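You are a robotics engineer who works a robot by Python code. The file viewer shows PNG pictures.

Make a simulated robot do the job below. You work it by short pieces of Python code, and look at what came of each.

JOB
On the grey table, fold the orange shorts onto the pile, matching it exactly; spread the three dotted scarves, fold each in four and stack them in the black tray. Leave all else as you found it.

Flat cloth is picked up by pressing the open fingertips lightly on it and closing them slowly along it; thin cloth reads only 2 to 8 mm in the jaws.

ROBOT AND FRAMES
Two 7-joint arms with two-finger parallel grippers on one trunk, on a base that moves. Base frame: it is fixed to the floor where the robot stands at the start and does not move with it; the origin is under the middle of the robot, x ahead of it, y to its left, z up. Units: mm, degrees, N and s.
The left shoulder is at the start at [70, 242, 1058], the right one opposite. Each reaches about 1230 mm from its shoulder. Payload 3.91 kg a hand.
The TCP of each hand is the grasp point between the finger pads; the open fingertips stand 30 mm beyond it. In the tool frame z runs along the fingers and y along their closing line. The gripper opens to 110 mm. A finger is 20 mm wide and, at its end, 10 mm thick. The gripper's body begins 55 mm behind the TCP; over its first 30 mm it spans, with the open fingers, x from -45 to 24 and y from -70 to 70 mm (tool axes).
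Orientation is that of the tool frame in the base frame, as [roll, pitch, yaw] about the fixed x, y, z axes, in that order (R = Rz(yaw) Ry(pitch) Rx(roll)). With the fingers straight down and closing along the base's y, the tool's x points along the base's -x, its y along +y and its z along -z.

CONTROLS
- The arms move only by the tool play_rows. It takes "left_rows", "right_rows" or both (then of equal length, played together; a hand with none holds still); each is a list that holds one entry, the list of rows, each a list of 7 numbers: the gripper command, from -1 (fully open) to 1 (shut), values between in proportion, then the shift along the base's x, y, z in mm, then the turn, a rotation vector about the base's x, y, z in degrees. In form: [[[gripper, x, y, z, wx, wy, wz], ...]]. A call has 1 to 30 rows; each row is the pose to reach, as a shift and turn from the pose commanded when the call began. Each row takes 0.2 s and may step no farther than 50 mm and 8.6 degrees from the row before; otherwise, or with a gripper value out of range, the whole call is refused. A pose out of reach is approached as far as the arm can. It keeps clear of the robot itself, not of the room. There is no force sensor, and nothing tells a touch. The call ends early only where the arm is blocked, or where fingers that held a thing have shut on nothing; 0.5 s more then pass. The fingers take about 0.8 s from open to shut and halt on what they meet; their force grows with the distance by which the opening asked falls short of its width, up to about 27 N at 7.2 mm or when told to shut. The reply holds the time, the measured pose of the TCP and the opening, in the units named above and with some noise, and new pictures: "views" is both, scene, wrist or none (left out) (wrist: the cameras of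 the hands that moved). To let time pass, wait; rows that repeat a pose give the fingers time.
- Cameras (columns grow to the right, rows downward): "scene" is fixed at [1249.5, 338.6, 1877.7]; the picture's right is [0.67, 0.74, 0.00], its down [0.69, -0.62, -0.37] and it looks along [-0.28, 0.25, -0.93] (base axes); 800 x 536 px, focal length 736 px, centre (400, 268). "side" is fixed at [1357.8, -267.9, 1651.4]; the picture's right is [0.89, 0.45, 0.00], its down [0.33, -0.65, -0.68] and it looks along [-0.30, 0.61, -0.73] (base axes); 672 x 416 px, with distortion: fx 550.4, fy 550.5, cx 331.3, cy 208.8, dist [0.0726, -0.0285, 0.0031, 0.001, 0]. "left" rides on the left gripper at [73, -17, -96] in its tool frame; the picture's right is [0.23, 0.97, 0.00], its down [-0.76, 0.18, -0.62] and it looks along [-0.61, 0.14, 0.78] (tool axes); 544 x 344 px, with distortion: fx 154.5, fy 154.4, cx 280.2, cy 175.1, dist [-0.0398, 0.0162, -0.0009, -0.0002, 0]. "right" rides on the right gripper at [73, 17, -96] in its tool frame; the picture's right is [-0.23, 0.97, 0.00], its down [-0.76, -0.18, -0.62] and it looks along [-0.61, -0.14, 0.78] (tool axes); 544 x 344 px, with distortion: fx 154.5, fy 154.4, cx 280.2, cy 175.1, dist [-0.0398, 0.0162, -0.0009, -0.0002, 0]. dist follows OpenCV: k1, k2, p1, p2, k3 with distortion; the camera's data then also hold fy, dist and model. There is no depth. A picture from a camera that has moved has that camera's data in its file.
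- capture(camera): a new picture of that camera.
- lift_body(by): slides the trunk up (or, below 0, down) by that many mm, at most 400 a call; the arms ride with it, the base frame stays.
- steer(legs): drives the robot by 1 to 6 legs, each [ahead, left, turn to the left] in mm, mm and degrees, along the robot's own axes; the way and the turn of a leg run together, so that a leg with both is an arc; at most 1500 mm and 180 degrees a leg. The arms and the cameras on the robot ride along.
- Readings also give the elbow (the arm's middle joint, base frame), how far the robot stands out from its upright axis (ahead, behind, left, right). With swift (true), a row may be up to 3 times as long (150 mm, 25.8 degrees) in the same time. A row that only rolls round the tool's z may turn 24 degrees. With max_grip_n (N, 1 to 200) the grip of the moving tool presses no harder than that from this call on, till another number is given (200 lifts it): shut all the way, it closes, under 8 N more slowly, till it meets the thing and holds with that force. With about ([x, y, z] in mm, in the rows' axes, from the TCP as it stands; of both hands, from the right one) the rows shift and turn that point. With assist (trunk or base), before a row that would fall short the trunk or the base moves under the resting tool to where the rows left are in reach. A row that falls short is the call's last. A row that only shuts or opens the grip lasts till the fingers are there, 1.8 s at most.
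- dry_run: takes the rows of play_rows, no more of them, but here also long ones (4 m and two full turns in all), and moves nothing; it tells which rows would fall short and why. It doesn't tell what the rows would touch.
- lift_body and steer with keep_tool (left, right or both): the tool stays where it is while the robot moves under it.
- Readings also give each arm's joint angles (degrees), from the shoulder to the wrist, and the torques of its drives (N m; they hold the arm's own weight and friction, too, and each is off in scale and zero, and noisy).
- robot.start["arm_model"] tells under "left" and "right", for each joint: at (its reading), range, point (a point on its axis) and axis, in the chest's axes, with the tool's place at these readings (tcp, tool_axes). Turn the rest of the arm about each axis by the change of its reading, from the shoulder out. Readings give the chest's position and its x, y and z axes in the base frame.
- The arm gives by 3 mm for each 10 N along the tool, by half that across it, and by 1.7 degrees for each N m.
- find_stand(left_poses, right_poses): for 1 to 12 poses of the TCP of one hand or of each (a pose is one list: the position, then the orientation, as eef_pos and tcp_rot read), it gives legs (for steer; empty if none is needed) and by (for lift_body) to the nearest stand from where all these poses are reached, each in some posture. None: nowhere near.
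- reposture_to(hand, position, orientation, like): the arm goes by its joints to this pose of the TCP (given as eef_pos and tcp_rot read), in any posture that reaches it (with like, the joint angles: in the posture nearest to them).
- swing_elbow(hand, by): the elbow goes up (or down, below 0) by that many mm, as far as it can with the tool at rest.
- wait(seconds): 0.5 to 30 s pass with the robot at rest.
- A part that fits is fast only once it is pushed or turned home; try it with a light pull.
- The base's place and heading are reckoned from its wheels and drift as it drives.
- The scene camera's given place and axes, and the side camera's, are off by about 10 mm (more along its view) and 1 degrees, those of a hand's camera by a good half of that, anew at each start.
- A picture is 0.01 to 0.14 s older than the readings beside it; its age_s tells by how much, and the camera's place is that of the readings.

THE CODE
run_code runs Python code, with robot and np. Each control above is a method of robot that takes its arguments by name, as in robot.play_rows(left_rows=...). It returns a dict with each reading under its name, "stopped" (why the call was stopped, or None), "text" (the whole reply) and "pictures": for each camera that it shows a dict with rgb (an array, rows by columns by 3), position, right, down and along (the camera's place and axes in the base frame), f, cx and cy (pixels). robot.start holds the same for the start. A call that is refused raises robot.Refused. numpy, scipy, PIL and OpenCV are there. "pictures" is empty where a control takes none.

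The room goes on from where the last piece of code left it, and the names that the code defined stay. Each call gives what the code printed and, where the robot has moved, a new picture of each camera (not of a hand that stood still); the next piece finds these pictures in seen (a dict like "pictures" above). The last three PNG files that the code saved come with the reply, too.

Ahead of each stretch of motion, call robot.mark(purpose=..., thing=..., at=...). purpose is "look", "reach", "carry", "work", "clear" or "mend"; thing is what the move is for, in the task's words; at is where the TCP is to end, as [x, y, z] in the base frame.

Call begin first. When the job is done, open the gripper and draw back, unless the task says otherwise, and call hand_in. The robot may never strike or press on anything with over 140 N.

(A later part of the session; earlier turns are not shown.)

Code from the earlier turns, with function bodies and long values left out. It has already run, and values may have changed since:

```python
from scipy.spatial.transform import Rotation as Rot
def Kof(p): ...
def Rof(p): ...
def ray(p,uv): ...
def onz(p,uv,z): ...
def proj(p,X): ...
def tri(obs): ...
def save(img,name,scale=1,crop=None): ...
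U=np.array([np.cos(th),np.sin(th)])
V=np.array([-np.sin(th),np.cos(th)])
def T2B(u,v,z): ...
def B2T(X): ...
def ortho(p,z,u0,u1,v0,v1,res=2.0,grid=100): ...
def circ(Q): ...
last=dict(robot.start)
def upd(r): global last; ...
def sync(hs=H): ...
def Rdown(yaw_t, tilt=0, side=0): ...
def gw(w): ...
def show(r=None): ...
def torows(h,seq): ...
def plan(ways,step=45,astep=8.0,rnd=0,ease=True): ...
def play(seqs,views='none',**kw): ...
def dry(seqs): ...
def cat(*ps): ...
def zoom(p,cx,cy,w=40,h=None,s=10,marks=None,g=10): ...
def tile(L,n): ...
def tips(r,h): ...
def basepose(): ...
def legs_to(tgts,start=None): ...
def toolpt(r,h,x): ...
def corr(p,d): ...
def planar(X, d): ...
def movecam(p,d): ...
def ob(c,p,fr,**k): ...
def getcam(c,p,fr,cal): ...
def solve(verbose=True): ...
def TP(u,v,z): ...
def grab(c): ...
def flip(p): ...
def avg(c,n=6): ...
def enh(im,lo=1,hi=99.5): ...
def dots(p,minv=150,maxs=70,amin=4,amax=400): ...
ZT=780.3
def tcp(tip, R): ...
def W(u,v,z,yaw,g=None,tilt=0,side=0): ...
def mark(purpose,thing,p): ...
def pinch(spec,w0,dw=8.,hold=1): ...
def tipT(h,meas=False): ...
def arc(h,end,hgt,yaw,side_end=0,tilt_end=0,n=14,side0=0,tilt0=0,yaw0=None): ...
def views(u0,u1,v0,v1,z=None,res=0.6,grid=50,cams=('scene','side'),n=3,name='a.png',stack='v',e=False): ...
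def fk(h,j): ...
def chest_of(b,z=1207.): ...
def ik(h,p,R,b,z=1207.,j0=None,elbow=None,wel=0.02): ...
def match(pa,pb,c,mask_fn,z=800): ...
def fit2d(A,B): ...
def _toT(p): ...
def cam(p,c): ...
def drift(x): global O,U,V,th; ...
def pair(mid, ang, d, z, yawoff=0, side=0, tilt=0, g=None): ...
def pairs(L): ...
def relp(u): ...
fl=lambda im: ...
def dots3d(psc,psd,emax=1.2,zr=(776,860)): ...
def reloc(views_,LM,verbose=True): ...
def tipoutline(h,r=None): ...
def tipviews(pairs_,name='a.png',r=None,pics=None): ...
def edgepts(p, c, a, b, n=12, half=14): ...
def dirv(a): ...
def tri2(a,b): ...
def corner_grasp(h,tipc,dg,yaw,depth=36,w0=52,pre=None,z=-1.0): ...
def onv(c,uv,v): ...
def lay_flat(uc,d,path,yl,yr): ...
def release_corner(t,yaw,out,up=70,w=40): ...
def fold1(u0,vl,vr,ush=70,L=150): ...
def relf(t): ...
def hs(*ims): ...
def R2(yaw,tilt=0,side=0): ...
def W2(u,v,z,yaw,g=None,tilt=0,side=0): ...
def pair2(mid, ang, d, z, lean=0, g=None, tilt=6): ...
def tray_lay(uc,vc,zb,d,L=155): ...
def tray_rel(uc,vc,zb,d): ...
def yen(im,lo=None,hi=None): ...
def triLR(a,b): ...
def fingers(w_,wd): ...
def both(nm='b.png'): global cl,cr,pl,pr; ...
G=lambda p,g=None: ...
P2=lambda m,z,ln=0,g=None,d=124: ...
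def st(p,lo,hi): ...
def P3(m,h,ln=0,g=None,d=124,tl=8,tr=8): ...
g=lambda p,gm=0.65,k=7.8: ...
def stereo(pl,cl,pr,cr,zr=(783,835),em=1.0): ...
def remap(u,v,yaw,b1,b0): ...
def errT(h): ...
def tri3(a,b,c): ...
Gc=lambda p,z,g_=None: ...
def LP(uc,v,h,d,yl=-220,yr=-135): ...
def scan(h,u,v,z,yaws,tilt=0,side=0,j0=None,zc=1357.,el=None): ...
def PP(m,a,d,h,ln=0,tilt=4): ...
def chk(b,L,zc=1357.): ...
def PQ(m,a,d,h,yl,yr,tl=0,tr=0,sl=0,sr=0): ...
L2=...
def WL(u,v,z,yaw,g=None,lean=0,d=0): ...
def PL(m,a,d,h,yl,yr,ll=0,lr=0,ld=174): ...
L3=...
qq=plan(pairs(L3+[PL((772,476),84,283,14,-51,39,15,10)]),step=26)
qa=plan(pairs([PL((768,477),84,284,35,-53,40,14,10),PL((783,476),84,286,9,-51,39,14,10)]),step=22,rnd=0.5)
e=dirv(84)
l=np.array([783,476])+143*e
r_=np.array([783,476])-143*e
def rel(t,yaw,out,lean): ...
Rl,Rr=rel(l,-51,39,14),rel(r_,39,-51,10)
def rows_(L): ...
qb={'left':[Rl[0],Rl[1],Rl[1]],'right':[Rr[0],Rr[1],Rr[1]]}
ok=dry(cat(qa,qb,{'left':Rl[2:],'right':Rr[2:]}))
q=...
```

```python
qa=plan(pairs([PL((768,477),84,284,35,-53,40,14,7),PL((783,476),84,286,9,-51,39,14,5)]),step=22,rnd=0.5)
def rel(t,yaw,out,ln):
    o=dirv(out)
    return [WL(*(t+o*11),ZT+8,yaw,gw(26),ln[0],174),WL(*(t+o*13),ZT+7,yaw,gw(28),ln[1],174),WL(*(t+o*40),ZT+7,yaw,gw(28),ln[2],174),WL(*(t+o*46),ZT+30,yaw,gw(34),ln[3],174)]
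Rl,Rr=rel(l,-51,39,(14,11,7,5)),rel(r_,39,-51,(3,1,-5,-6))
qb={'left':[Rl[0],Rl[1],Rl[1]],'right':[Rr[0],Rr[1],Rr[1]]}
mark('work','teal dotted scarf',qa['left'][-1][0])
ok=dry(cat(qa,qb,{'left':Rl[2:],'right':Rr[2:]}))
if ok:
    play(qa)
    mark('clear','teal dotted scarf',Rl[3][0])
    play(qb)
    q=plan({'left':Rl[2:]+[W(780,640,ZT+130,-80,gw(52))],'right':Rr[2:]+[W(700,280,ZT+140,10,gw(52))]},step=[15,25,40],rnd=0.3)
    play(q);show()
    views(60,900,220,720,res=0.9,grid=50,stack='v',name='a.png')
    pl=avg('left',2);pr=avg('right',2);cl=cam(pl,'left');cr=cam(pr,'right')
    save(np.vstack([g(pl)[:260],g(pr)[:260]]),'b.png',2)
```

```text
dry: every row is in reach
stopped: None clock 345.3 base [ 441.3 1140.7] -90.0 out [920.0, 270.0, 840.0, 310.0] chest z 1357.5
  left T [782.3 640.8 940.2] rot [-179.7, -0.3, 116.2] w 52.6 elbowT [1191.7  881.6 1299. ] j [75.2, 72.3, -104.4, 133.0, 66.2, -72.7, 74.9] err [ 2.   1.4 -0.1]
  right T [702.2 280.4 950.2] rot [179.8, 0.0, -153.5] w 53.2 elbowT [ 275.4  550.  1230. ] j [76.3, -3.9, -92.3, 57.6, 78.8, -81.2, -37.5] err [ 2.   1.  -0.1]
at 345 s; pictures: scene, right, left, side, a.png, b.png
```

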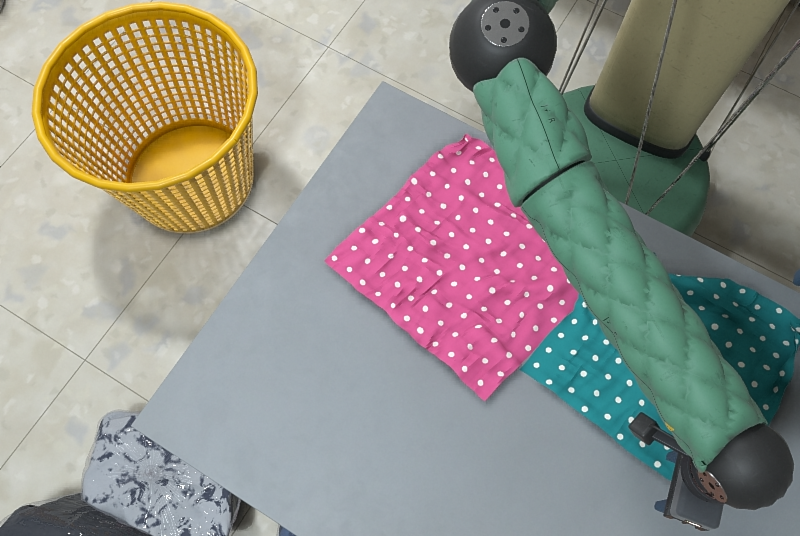

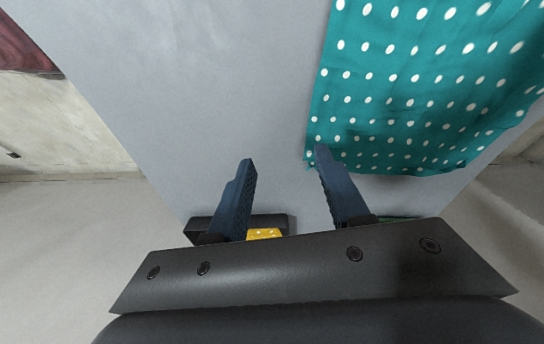

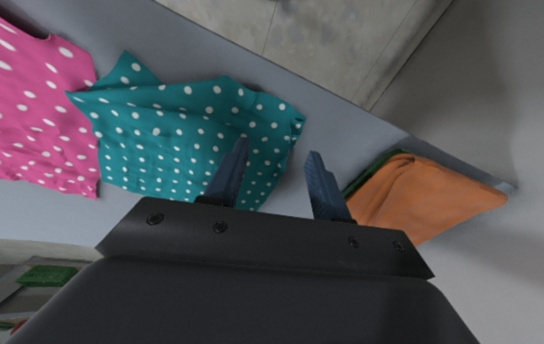

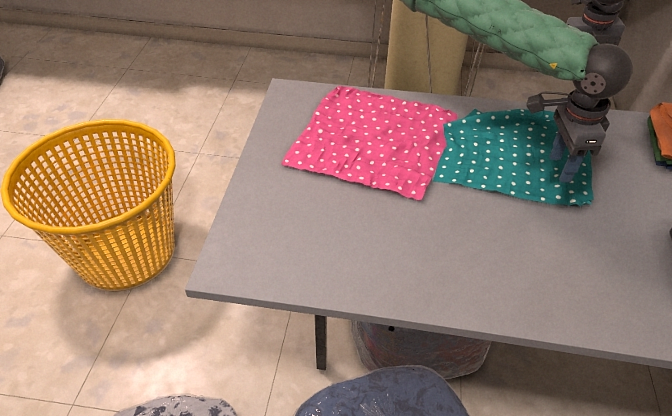

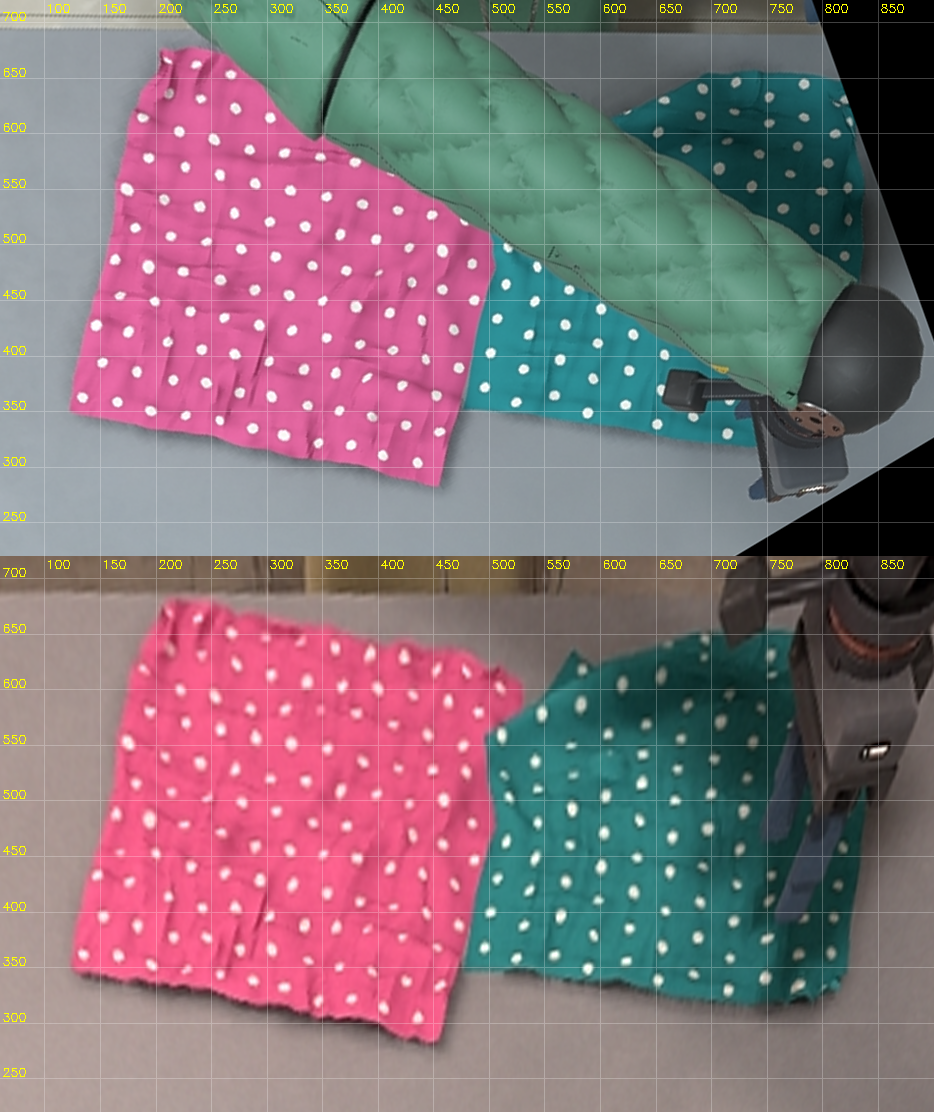

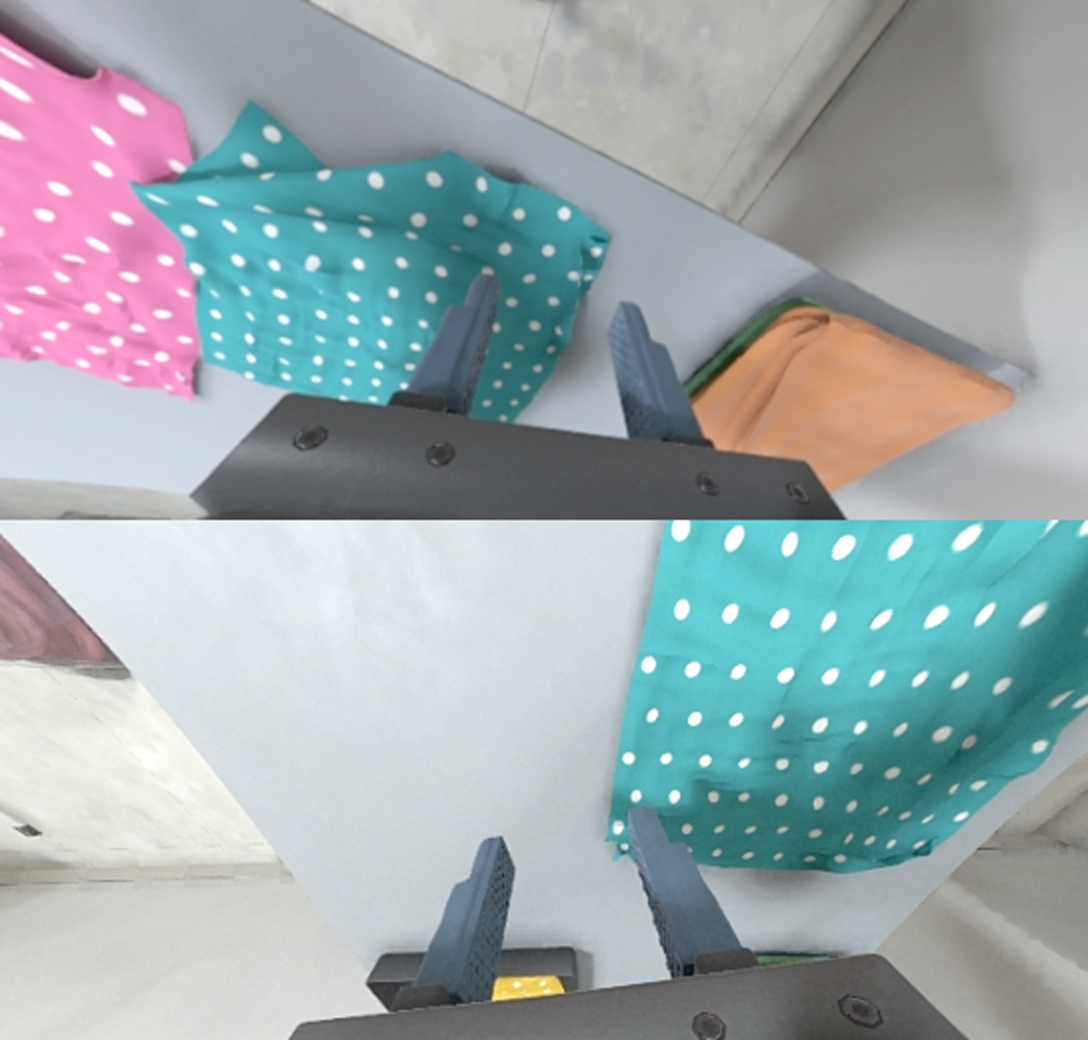

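```python
q=plan({'right':[W(520,270,ZT+150,-15),W(130,335,ZT+110,-56.5)],'left':[W(750,645,ZT+130,-100),W(590,645,ZT+85,-170)]},step=45,rnd=1.0)
print(len(q['left']))
if dry(q):
    mark('reach','teal dotted scarf',q['left'][-1][0])
    play(q);show()
    views(60,900,220,720,res=0.9,grid=50,stack='v',name='a.png')
    pl=avg('left',4);pr=avg('right',4);cl=cam(pl,'left');cr=cam(pr,'right')
    save(np.vstack([g(pl)[:260],g(pr)[:260]]),'b.png',2)
    save(ortho(dict(cl,rgb=g(pl)),ZT+2,440,740,500,700,0.3,20),'c.png')
```

```text
14
dry: every row is in reach
stopped: None clock 349.2 base [ 441.2 1140.8] -90.0 out [870.0, 270.0, 710.0, 720.0] chest z 1357.3
  left T [591.6 646.3 896. ] rot [179.9, 0.0, 26.2] w 52.6 elbowT [1061.9  691.4 1261. ] j [77.8, 47.4, -113.3, 130.8, 60.9, -72.1, 9.8] err [1.2 1.7 0.7]
  right T [130.9 335.2 921. ] rot [-179.8, 0.2, 139.8] w 53.2 elbowT [-187.   714.7 1234. ] j [70.7, 49.7, -88.4, 93.6, 75.9, -77.2, 11.7] err [0.8 0.5 0.7]
at 349 s; pictures: scene, right, left, side, a.png, b.png, c.png
```

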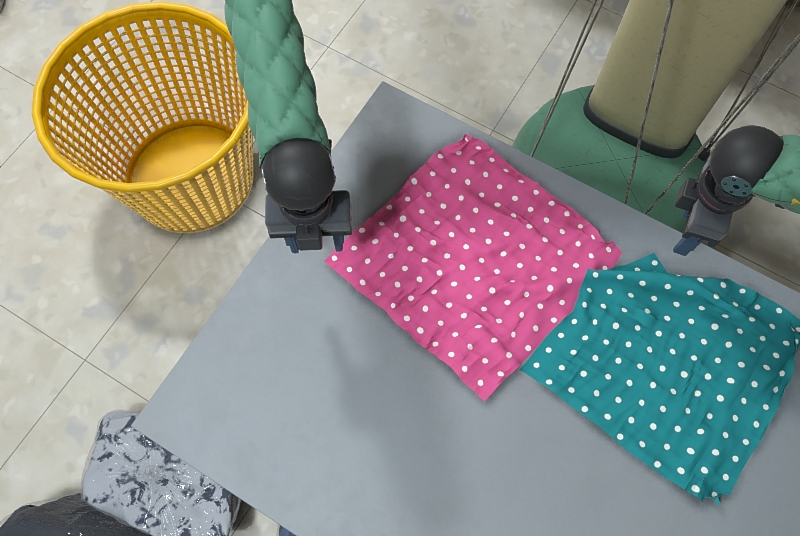

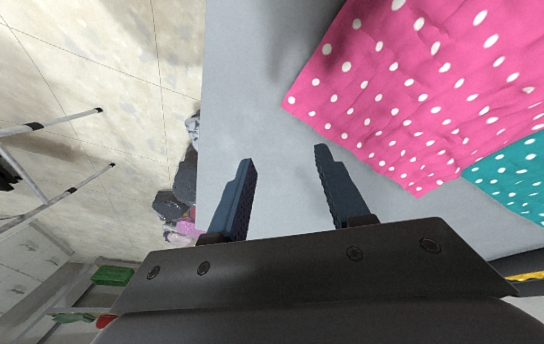

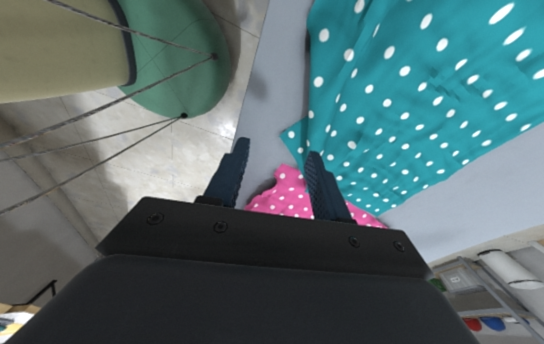

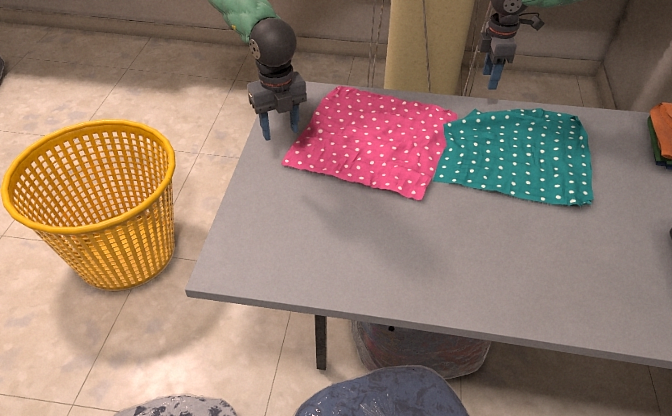

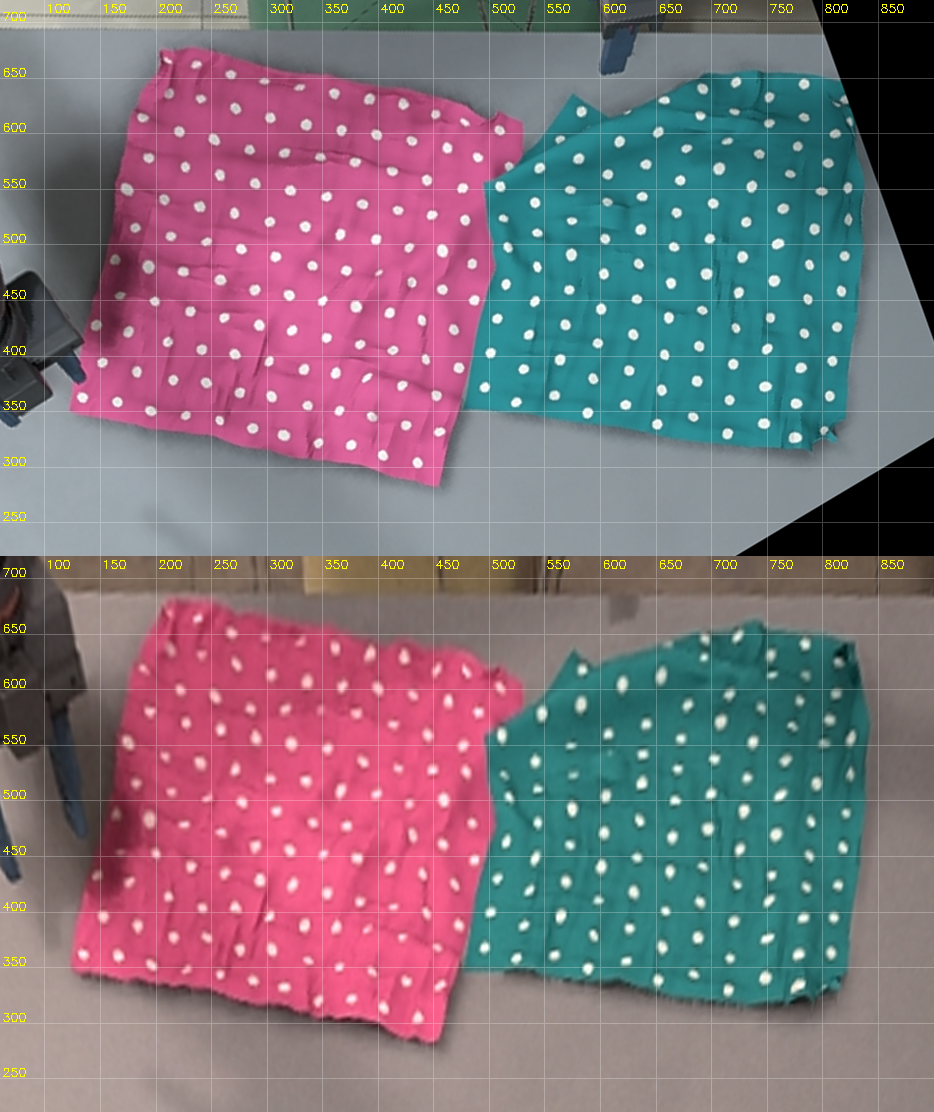

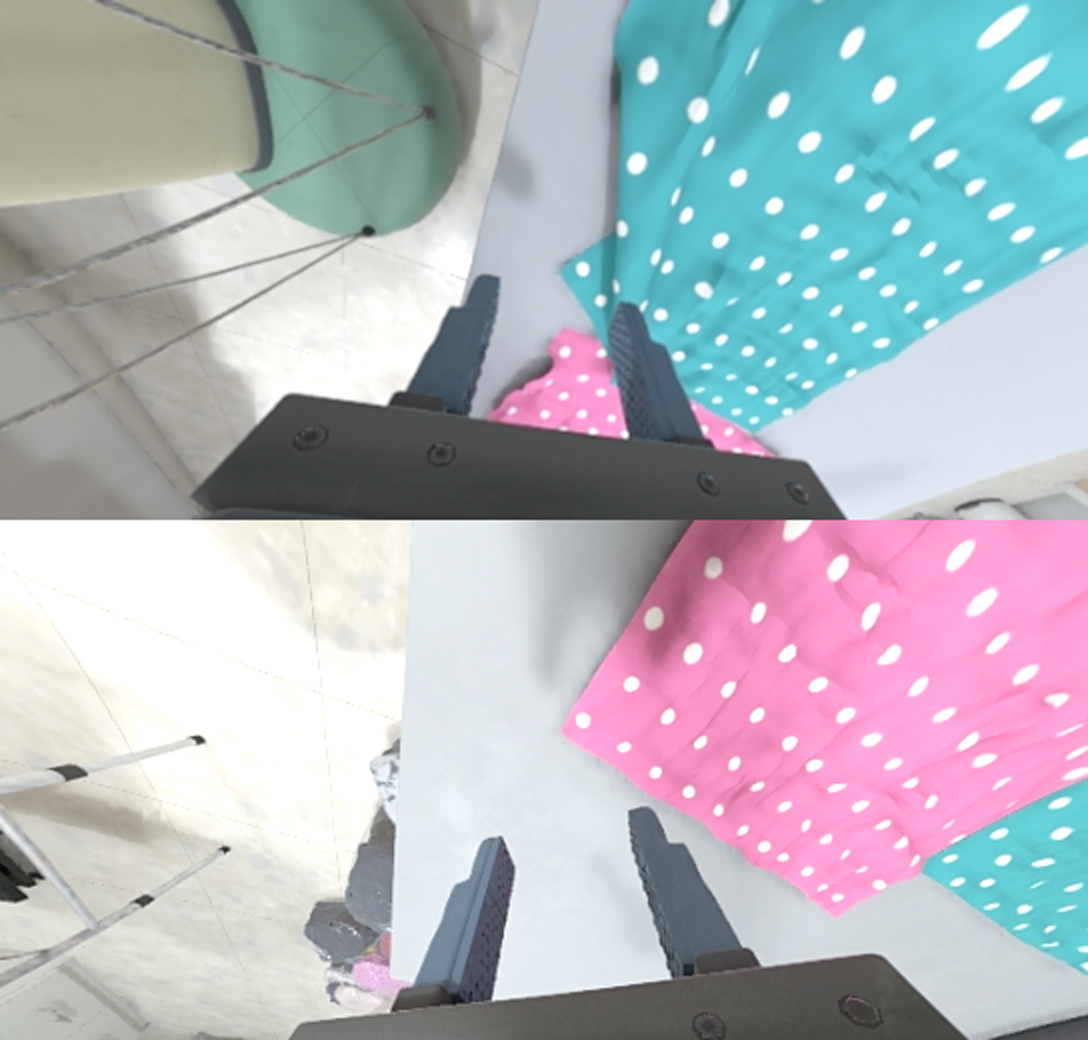

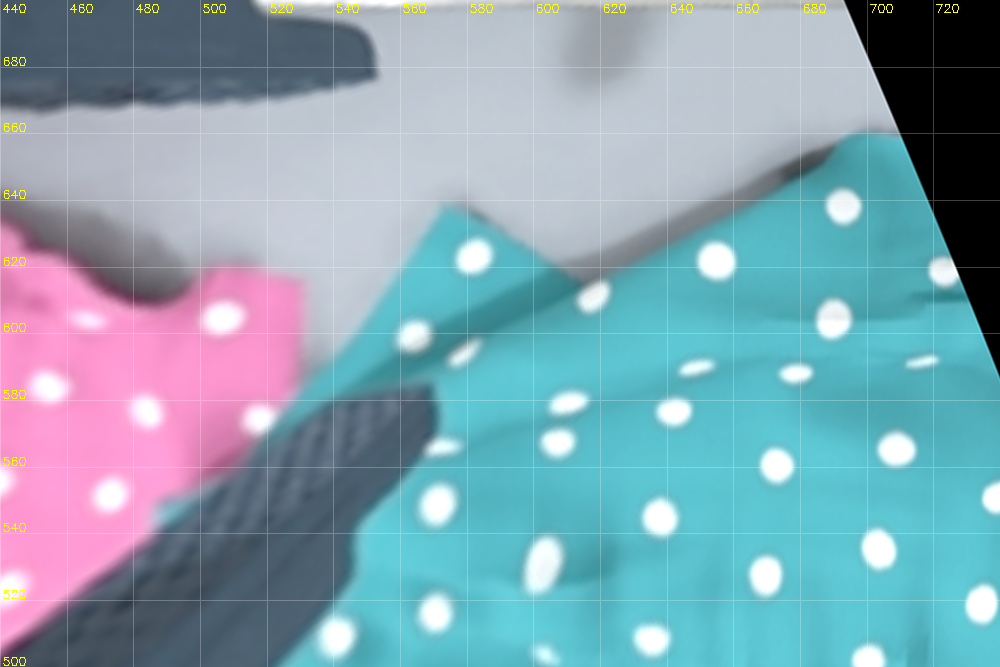

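```python
lk=np.array([492,553.]);off=np.array([1.2,1.7])
pts=[lk+r0*dirv(a0)-off for a0,r0 in[(35.5,107.5),(48,107),(62,106),(77,106)]]
qa=plan({'left':[W(*(pts[0]+[0,8]),ZT+25,-168,1.0),W(*(pts[0]+[0,2]),ZT+7,-168,1.0),W(*pts[0],ZT-0.3,-168,1.0)]},step=[22,12,6],rnd=0.3)
mark('reach','teal dotted scarf',qa['left'][-1][0])
play(qa);print(tipT('left',True),errT('left'),last['left_grip_width'])
qb=plan({'left':[W(*p_,ZT-0.3,y) for p_,y in zip(pts[1:],(-157,-146,-135))]},step=12,rnd=0.5)
mark('work','teal dotted scarf',qb['left'][-1][0])
play(qb);print(tipT('left',True),errT('left'))
views(380,900,440,720,res=0.6,grid=50,stack='v',name='a.png')
pl=avg('left',2);cl=cam(pl,'left');save(g(pl)[:260],'b.png',2)
```

```text
[579.5 614.9 781.6] [1.2 1.2 1.6] 0.0
[515.7 655.8 781.7] [1.1 1.2 1.7]
at 353 s; pictures: scene, left, side, a.png, b.png
```

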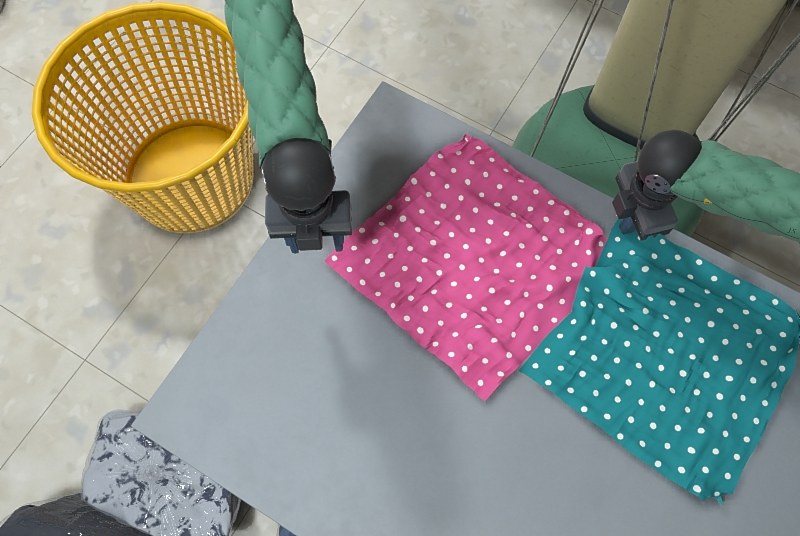

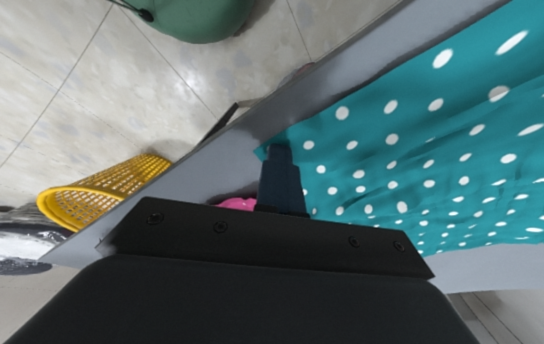

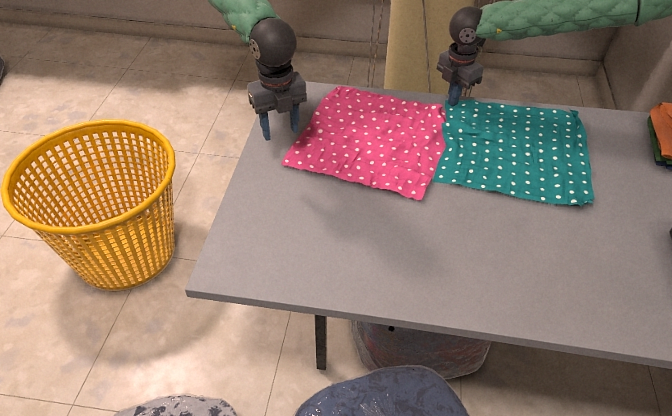

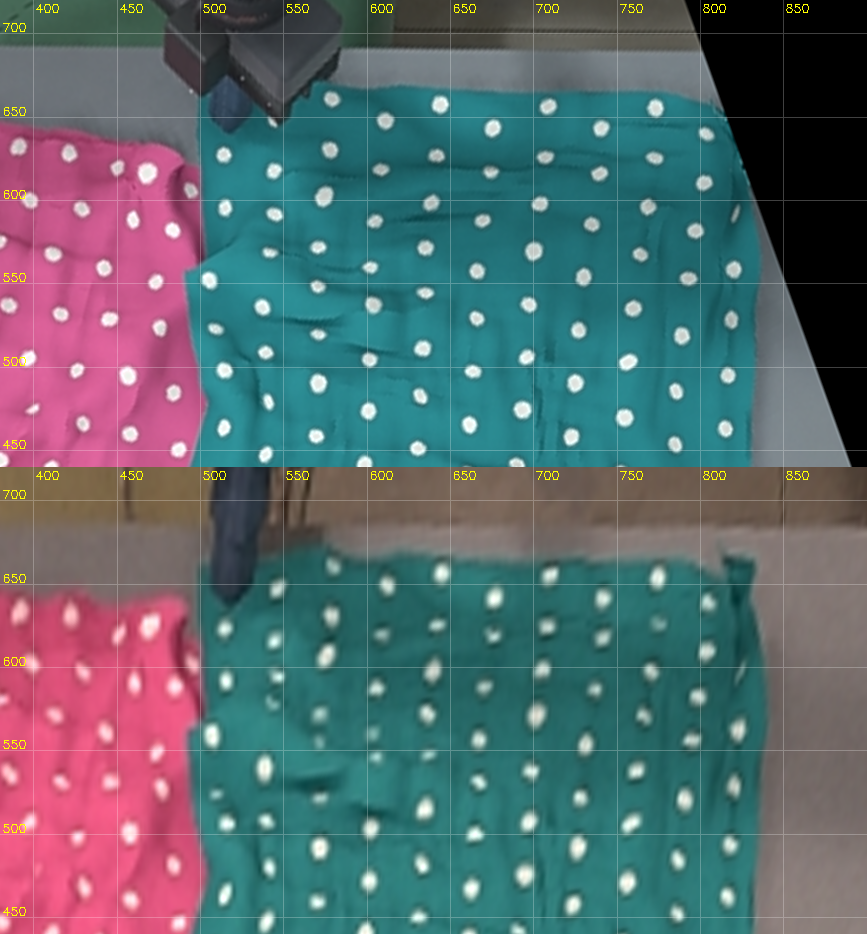

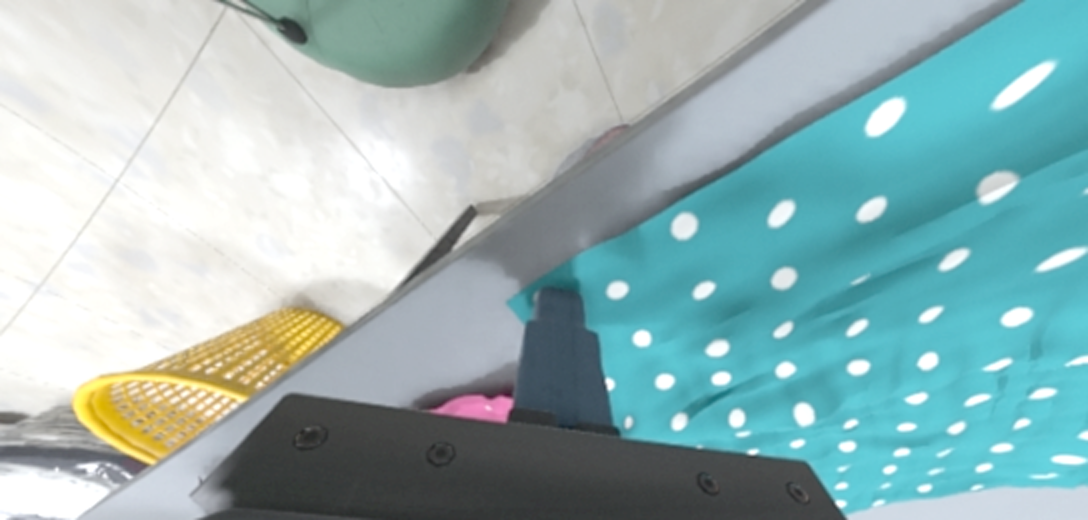

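```python
q=plan({'left':[W(515,650,ZT+40,-135),W(500,560,ZT+110,-140,gw(52)),W(462,280,ZT+75,-146.5)],'right':[(None,None,None),(None,None,None),W(126,348,ZT+70,-56.5,gw(52))]},step=[25,45,45],rnd=0.8)
mark('reach','pink dotted scarf',q['left'][-1][0])
play(q);show()
views(60,900,220,720,res=0.9,grid=50,stack='v',name='a.png')
pl=avg('left',4);pr=avg('right',4);cl=cam(pl,'left');cr=cam(pr,'right')
save(hs(ortho(dict(cr,rgb=g(pr)),ZT+2,80,260,300,480,0.3,20),ortho(dict(cl,rgb=g(pl)),ZT+2,360,540,240,420,0.3,20)),'c.png')
```

```text
stopped: None clock 355.8 base [ 441.3 1140.8] -90.0 out [920.0, 270.0, 500.0, 720.0] chest z 1356.5
  left T [463.3 280.8 885.5] rot [-179.9, -0.1, 50.2] w 52.4 elbowT [ 855.2  572.7 1226. ] j [75.8, 22.0, -98.0, 78.2, 79.1, -74.2, 2.5] err [1.1 1.1 0.2]
  right T [127.  348.5 881. ] rot [-179.9, 0.1, 139.8] w 53.2 elbowT [-188.1  721.3 1222. ] j [68.9, 50.0, -90.2, 93.7, 74.4, -74.3, 12.4] err [0.8 0.7 0.7]
at 356 s; pictures: scene, right, left, side, a.png, c.png
```

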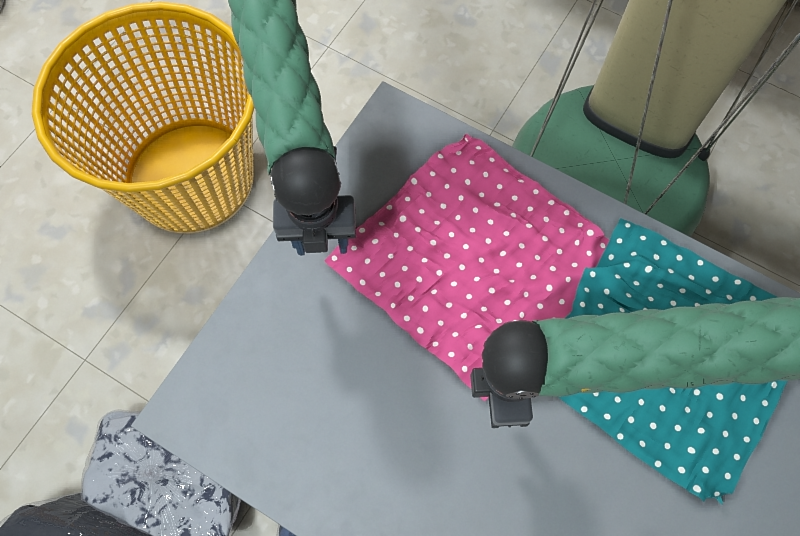

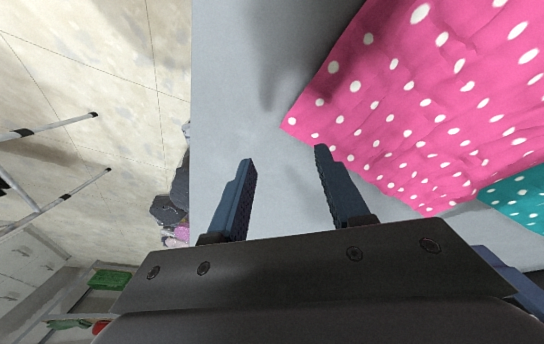

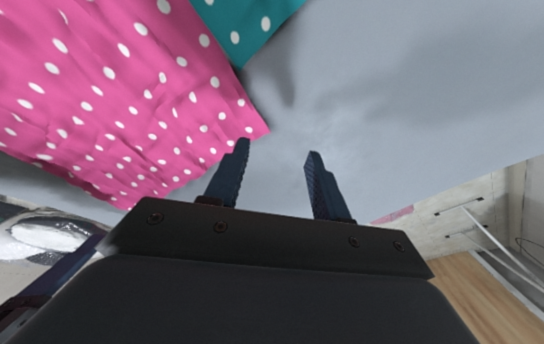

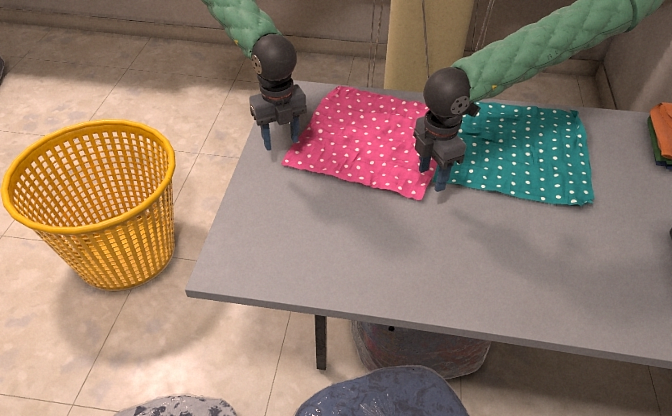

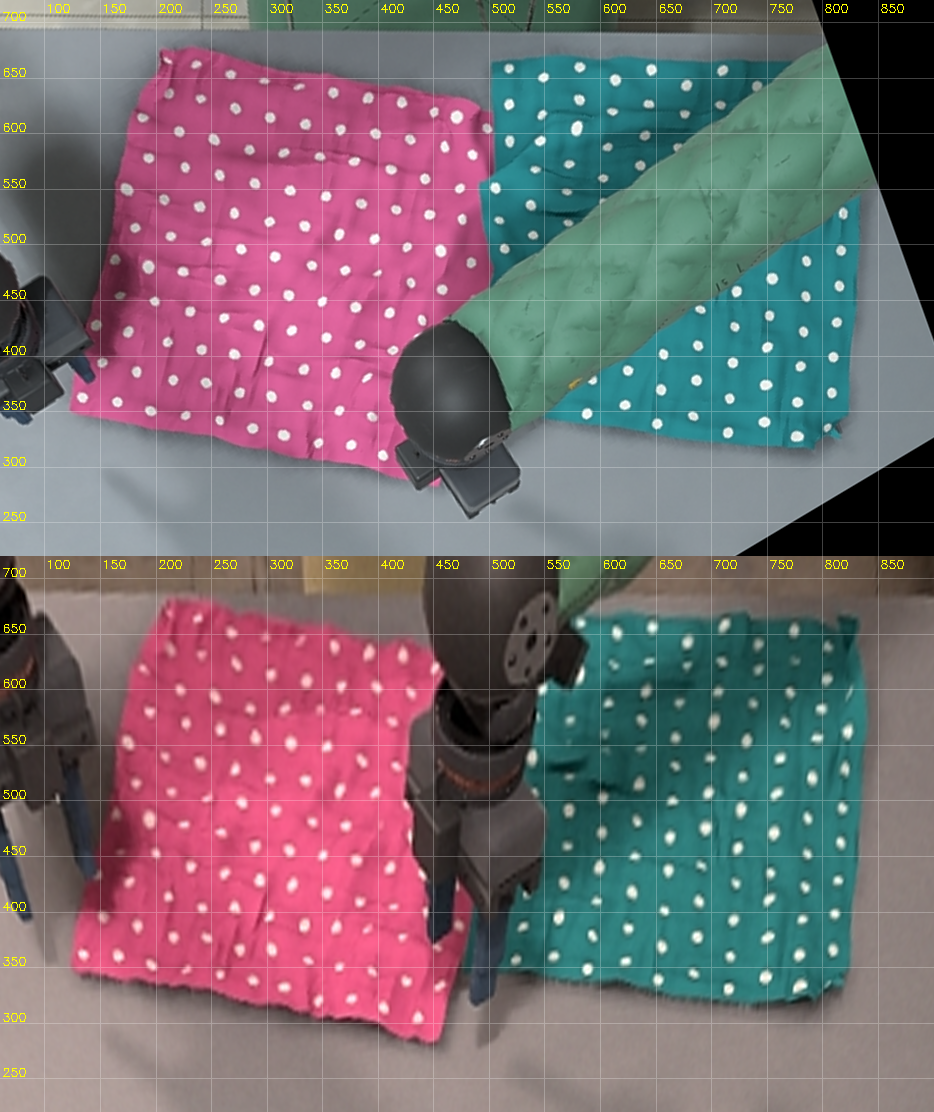

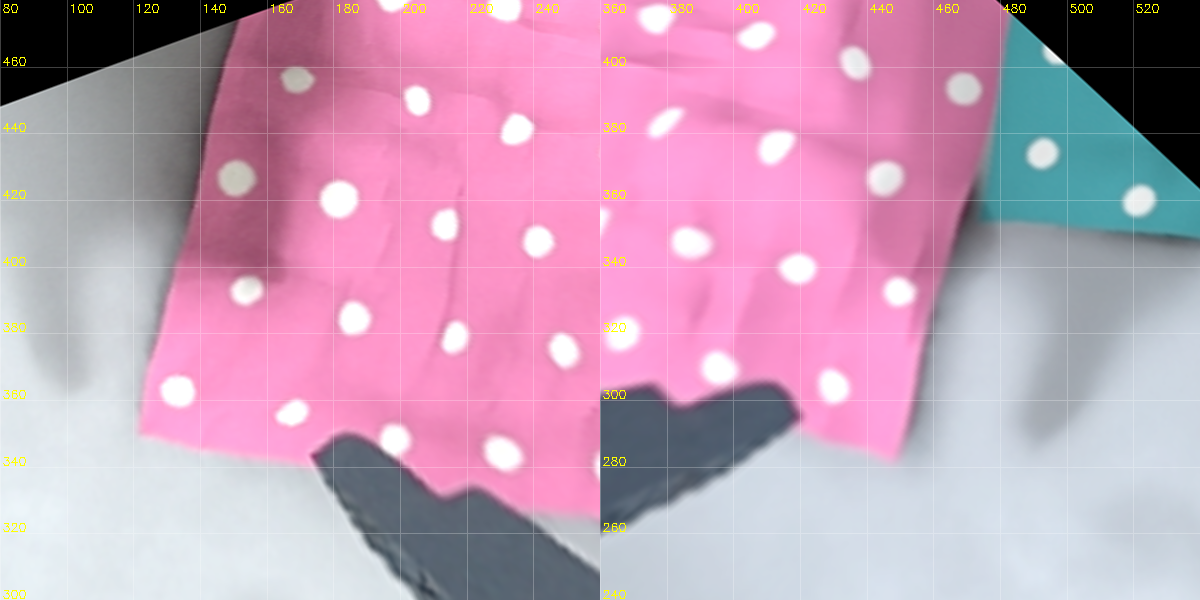

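```python
def cpinch(h,c,dg,yaw,bite=35,w0=52,off=(1.1,1.0),z=-1.6):
    ctr=np.array(c,float)+dirv(dg)*(bite-w0/2)-np.array(off)
    s=min((-1,1),key=lambda s_:min(fingers(W(*ctr,ZT,yaw,None,0,s_),w0),key=lambda f:(f[:2]-ctr)@dirv(dg))[2])
    return [W(*ctr,ZT+9,yaw,gw(w0),0,s),W(*ctr,ZT+z,yaw,gw(w0),0,s)]
a=cpinch('right',(122,350),33.5,-56.5,36);b_=cpinch('left',(450.5,283.5),123.5,-146.5,36)
print(fingers(a[1],52),fingers(b_[1],52))
q=plan({'right':a,'left':b_},step=[30,8])
mark('reach','pink dotted scarf',q['left'][-1][0])
play(q);print(errT('left'),errT('right'))
pl=avg('left',2);pr=avg('right',2);cl=cam(pl,'left');cr=cam(pr,'right')
save(hs(zoom(g(pl),280,150,130,100,s=6),zoom(g(pr),280,160,130,100,s=6)),'a.png')
```

```text
[array([107.6, 340.2, 778.2]), array([150.9, 368.9, 779.2])] [array([429.5, 312.5, 779.2]), array([458.2, 269.2, 778.2])]
[1.  1.5 2.8] [1.9 0.6 2.4]
at 357 s; pictures: scene, right, left, side, a.png
```

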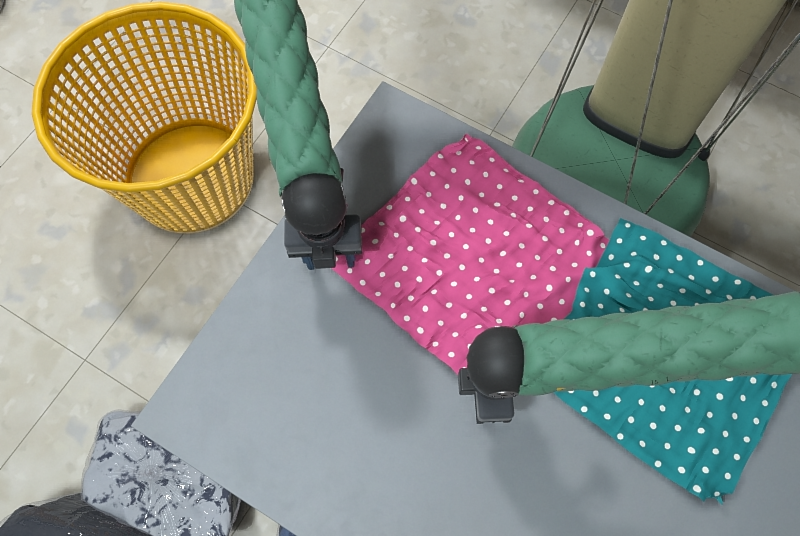

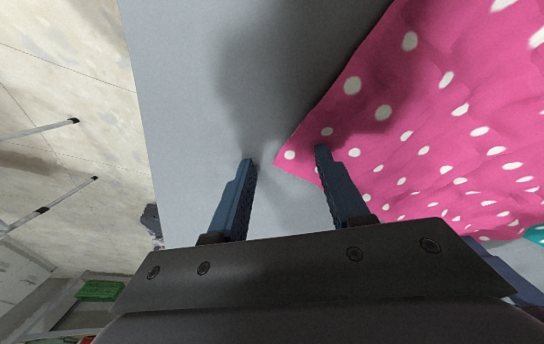

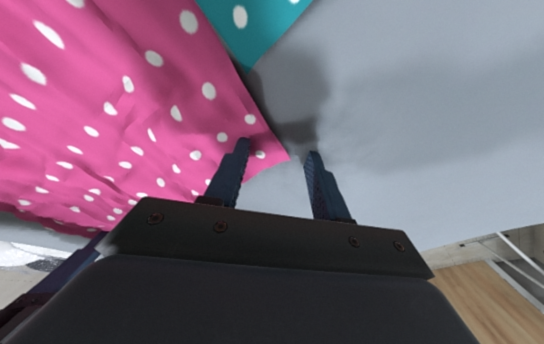

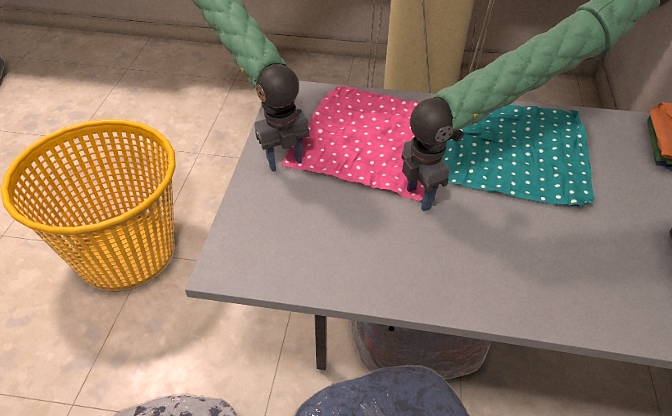

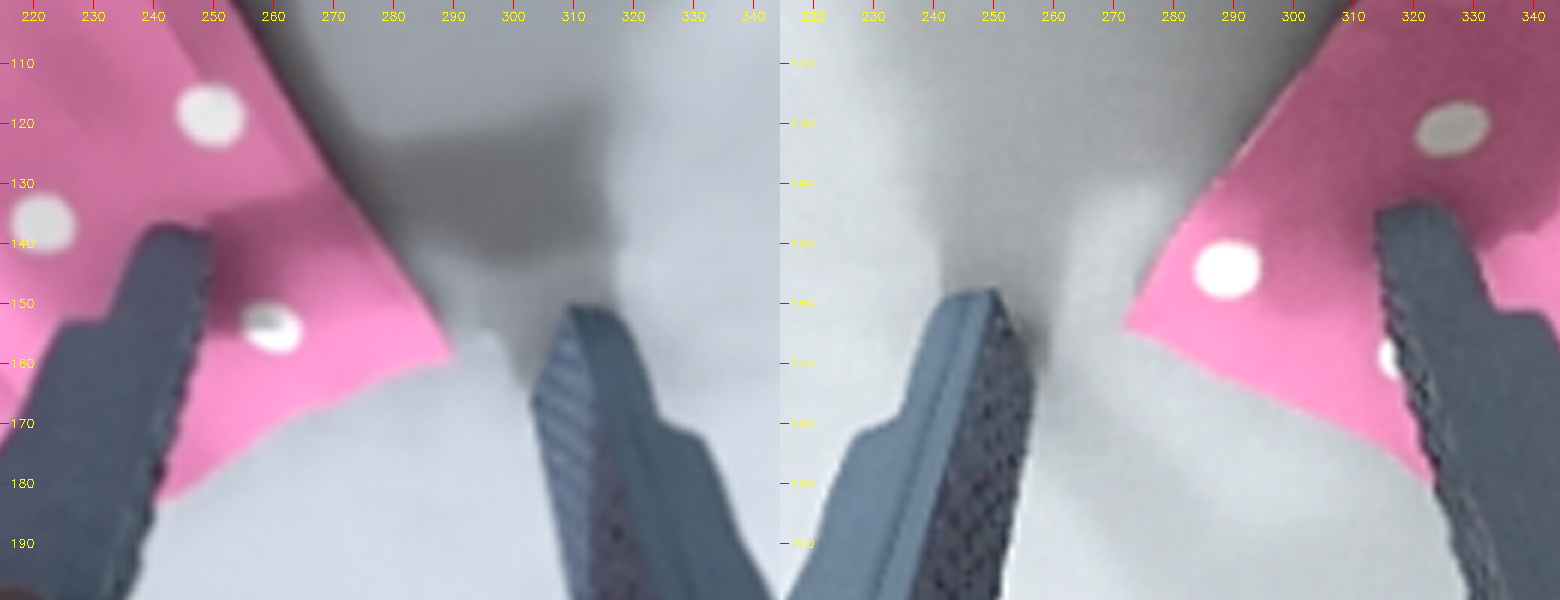

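```python
play(pinch({'left':dirv(123.5),'right':dirv(33.5)},52,dw=7))
print(last['left_grip_width'],last['right_grip_width'],tipT('left'),tipT('right'))
def foldpath(l0,r0,l1,r1,yl0,yl1,yr0,yr1,f,lean=12,hend=10):
    # s fraction, h as fraction of half travel
    T_=(np.linalg.norm(l1-l0)+np.linalg.norm(r1-r0))/2;L=T_/2
    prof=[(0.02,0.21,0.02),(0.17,0.65,0.2),(0.375,0.87,0.4),(0.5,0.90,0.5),(0.68,0.765,0.68),(0.85,0.43,0.86),(0.955,0.19,0.97),(1.0,None,1.0)]
    out=[]
    for s,hh,k in prof:
        h=hend if hh is None else hh*L;ln=lean*max(0,(k-0.4)/0.6)
        l=l0+(l1-l0)*s;r_=r0+(r1-r0)*s;e=(l-r_)/np.linalg.norm(l-r_);sh=3*np.sin(np.pi*min(s*1.0+0.15,1))
        out.append((WL(*(l-e*sh),ZT+h,yl0+(yl1-yl0)*k,None,ln,f+180),WL(*(r_+e*sh),ZT+h,yr0+(yr1-yr0)*k,None,ln,f+180)))
    return out
l0=tipT('left')[:2];r0=tipT('right')[:2]
l1=l0+293*dirv(78.3);r1=r0+293*dirv(77.7);print(l1,r1,np.linalg.norm(l0-r0),np.linalg.norm(l1-r1))
FP=foldpath(l0,r0,l1,r1,-146.5,-231,-56.5,28,78)
qall=plan(pairs(FP),step=26,astep=7,rnd=0.8);dry(qall)
```

```text
2.0 1.6 [431.2 310.  778.7] [148.4 367.2 778.7]
[490.6 596.9] [210.8 653.5] 288.4943712946455 285.42624728290525
dry: every row is in reach
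at 359 s; pictures: scene, right, left, side
```

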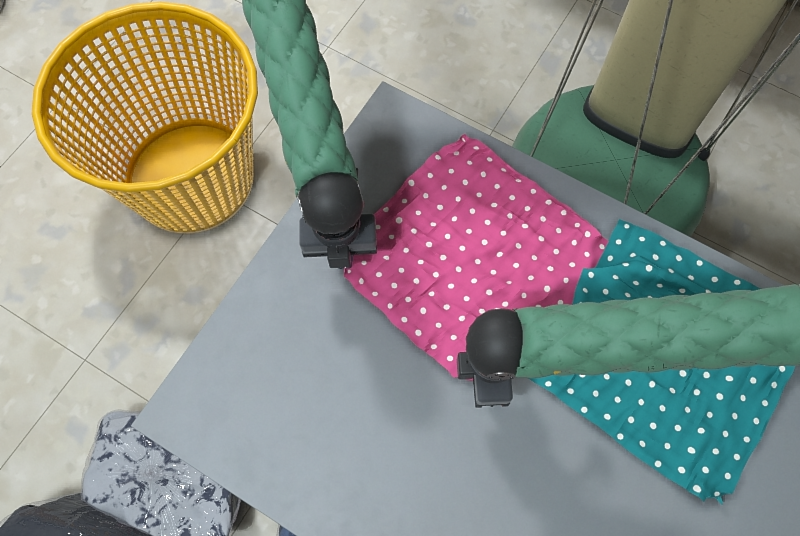

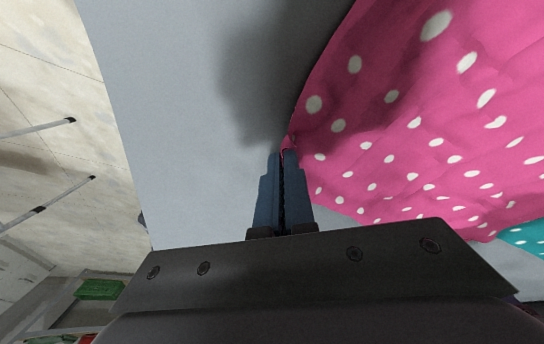

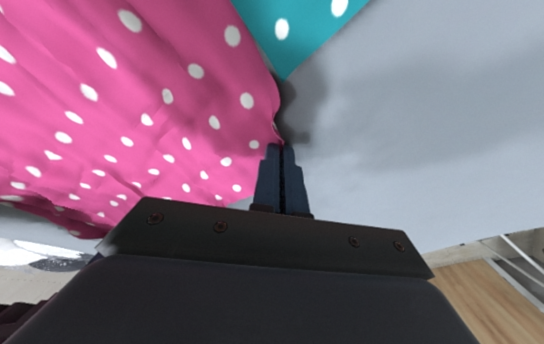

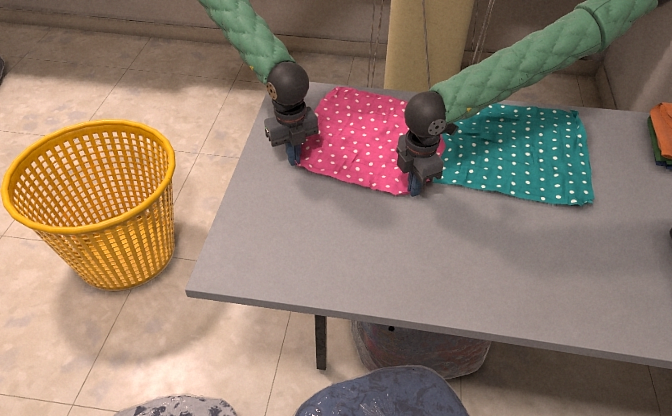

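```python
q=plan(pairs(FP[:7]),step=26,astep=7,rnd=0.8);print(len(q['left']))
mark('work','pink dotted scarf',FP[-1][0][0])
play(q);show()
views(100,640,400,720,res=0.6,grid=50,stack='v',name='a.png')
pl=avg('left',3);pr=avg('right',3);cl=cam(pl,'left');cr=cam(pr,'right')
save(np.vstack([g(pl)[:260],g(pr)[:260]]),'b.png',2)
```

```text
17
stopped: None clock 362.9 base [ 441.3 1140.8] -90.0 out [620.0, 270.0, 600.0, 770.0] chest z 1357.6
  left T [490.4 591.1 837.4] rot [170.7, -6.7, -31.5] w 2.0 elbowT [ 958.8  620.5 1228. ] j [75.8, 33.7, -116.2, 121.1, 47.7, -67.8, -37.6] err [ 0.9  1.6 -0.1]
  right T [210.8 646.3 838.5] rot [-171.0, -6.6, -138.7] w 1.6 elbowT [-237.2  791.9 1209. ] j [63.9, 57.9, -106.8, 130.6, 40.2, -72.4, -30.5] err [1.5 0.3 1. ]
at 363 s; pictures: scene, right, left, side, a.png, b.png
```

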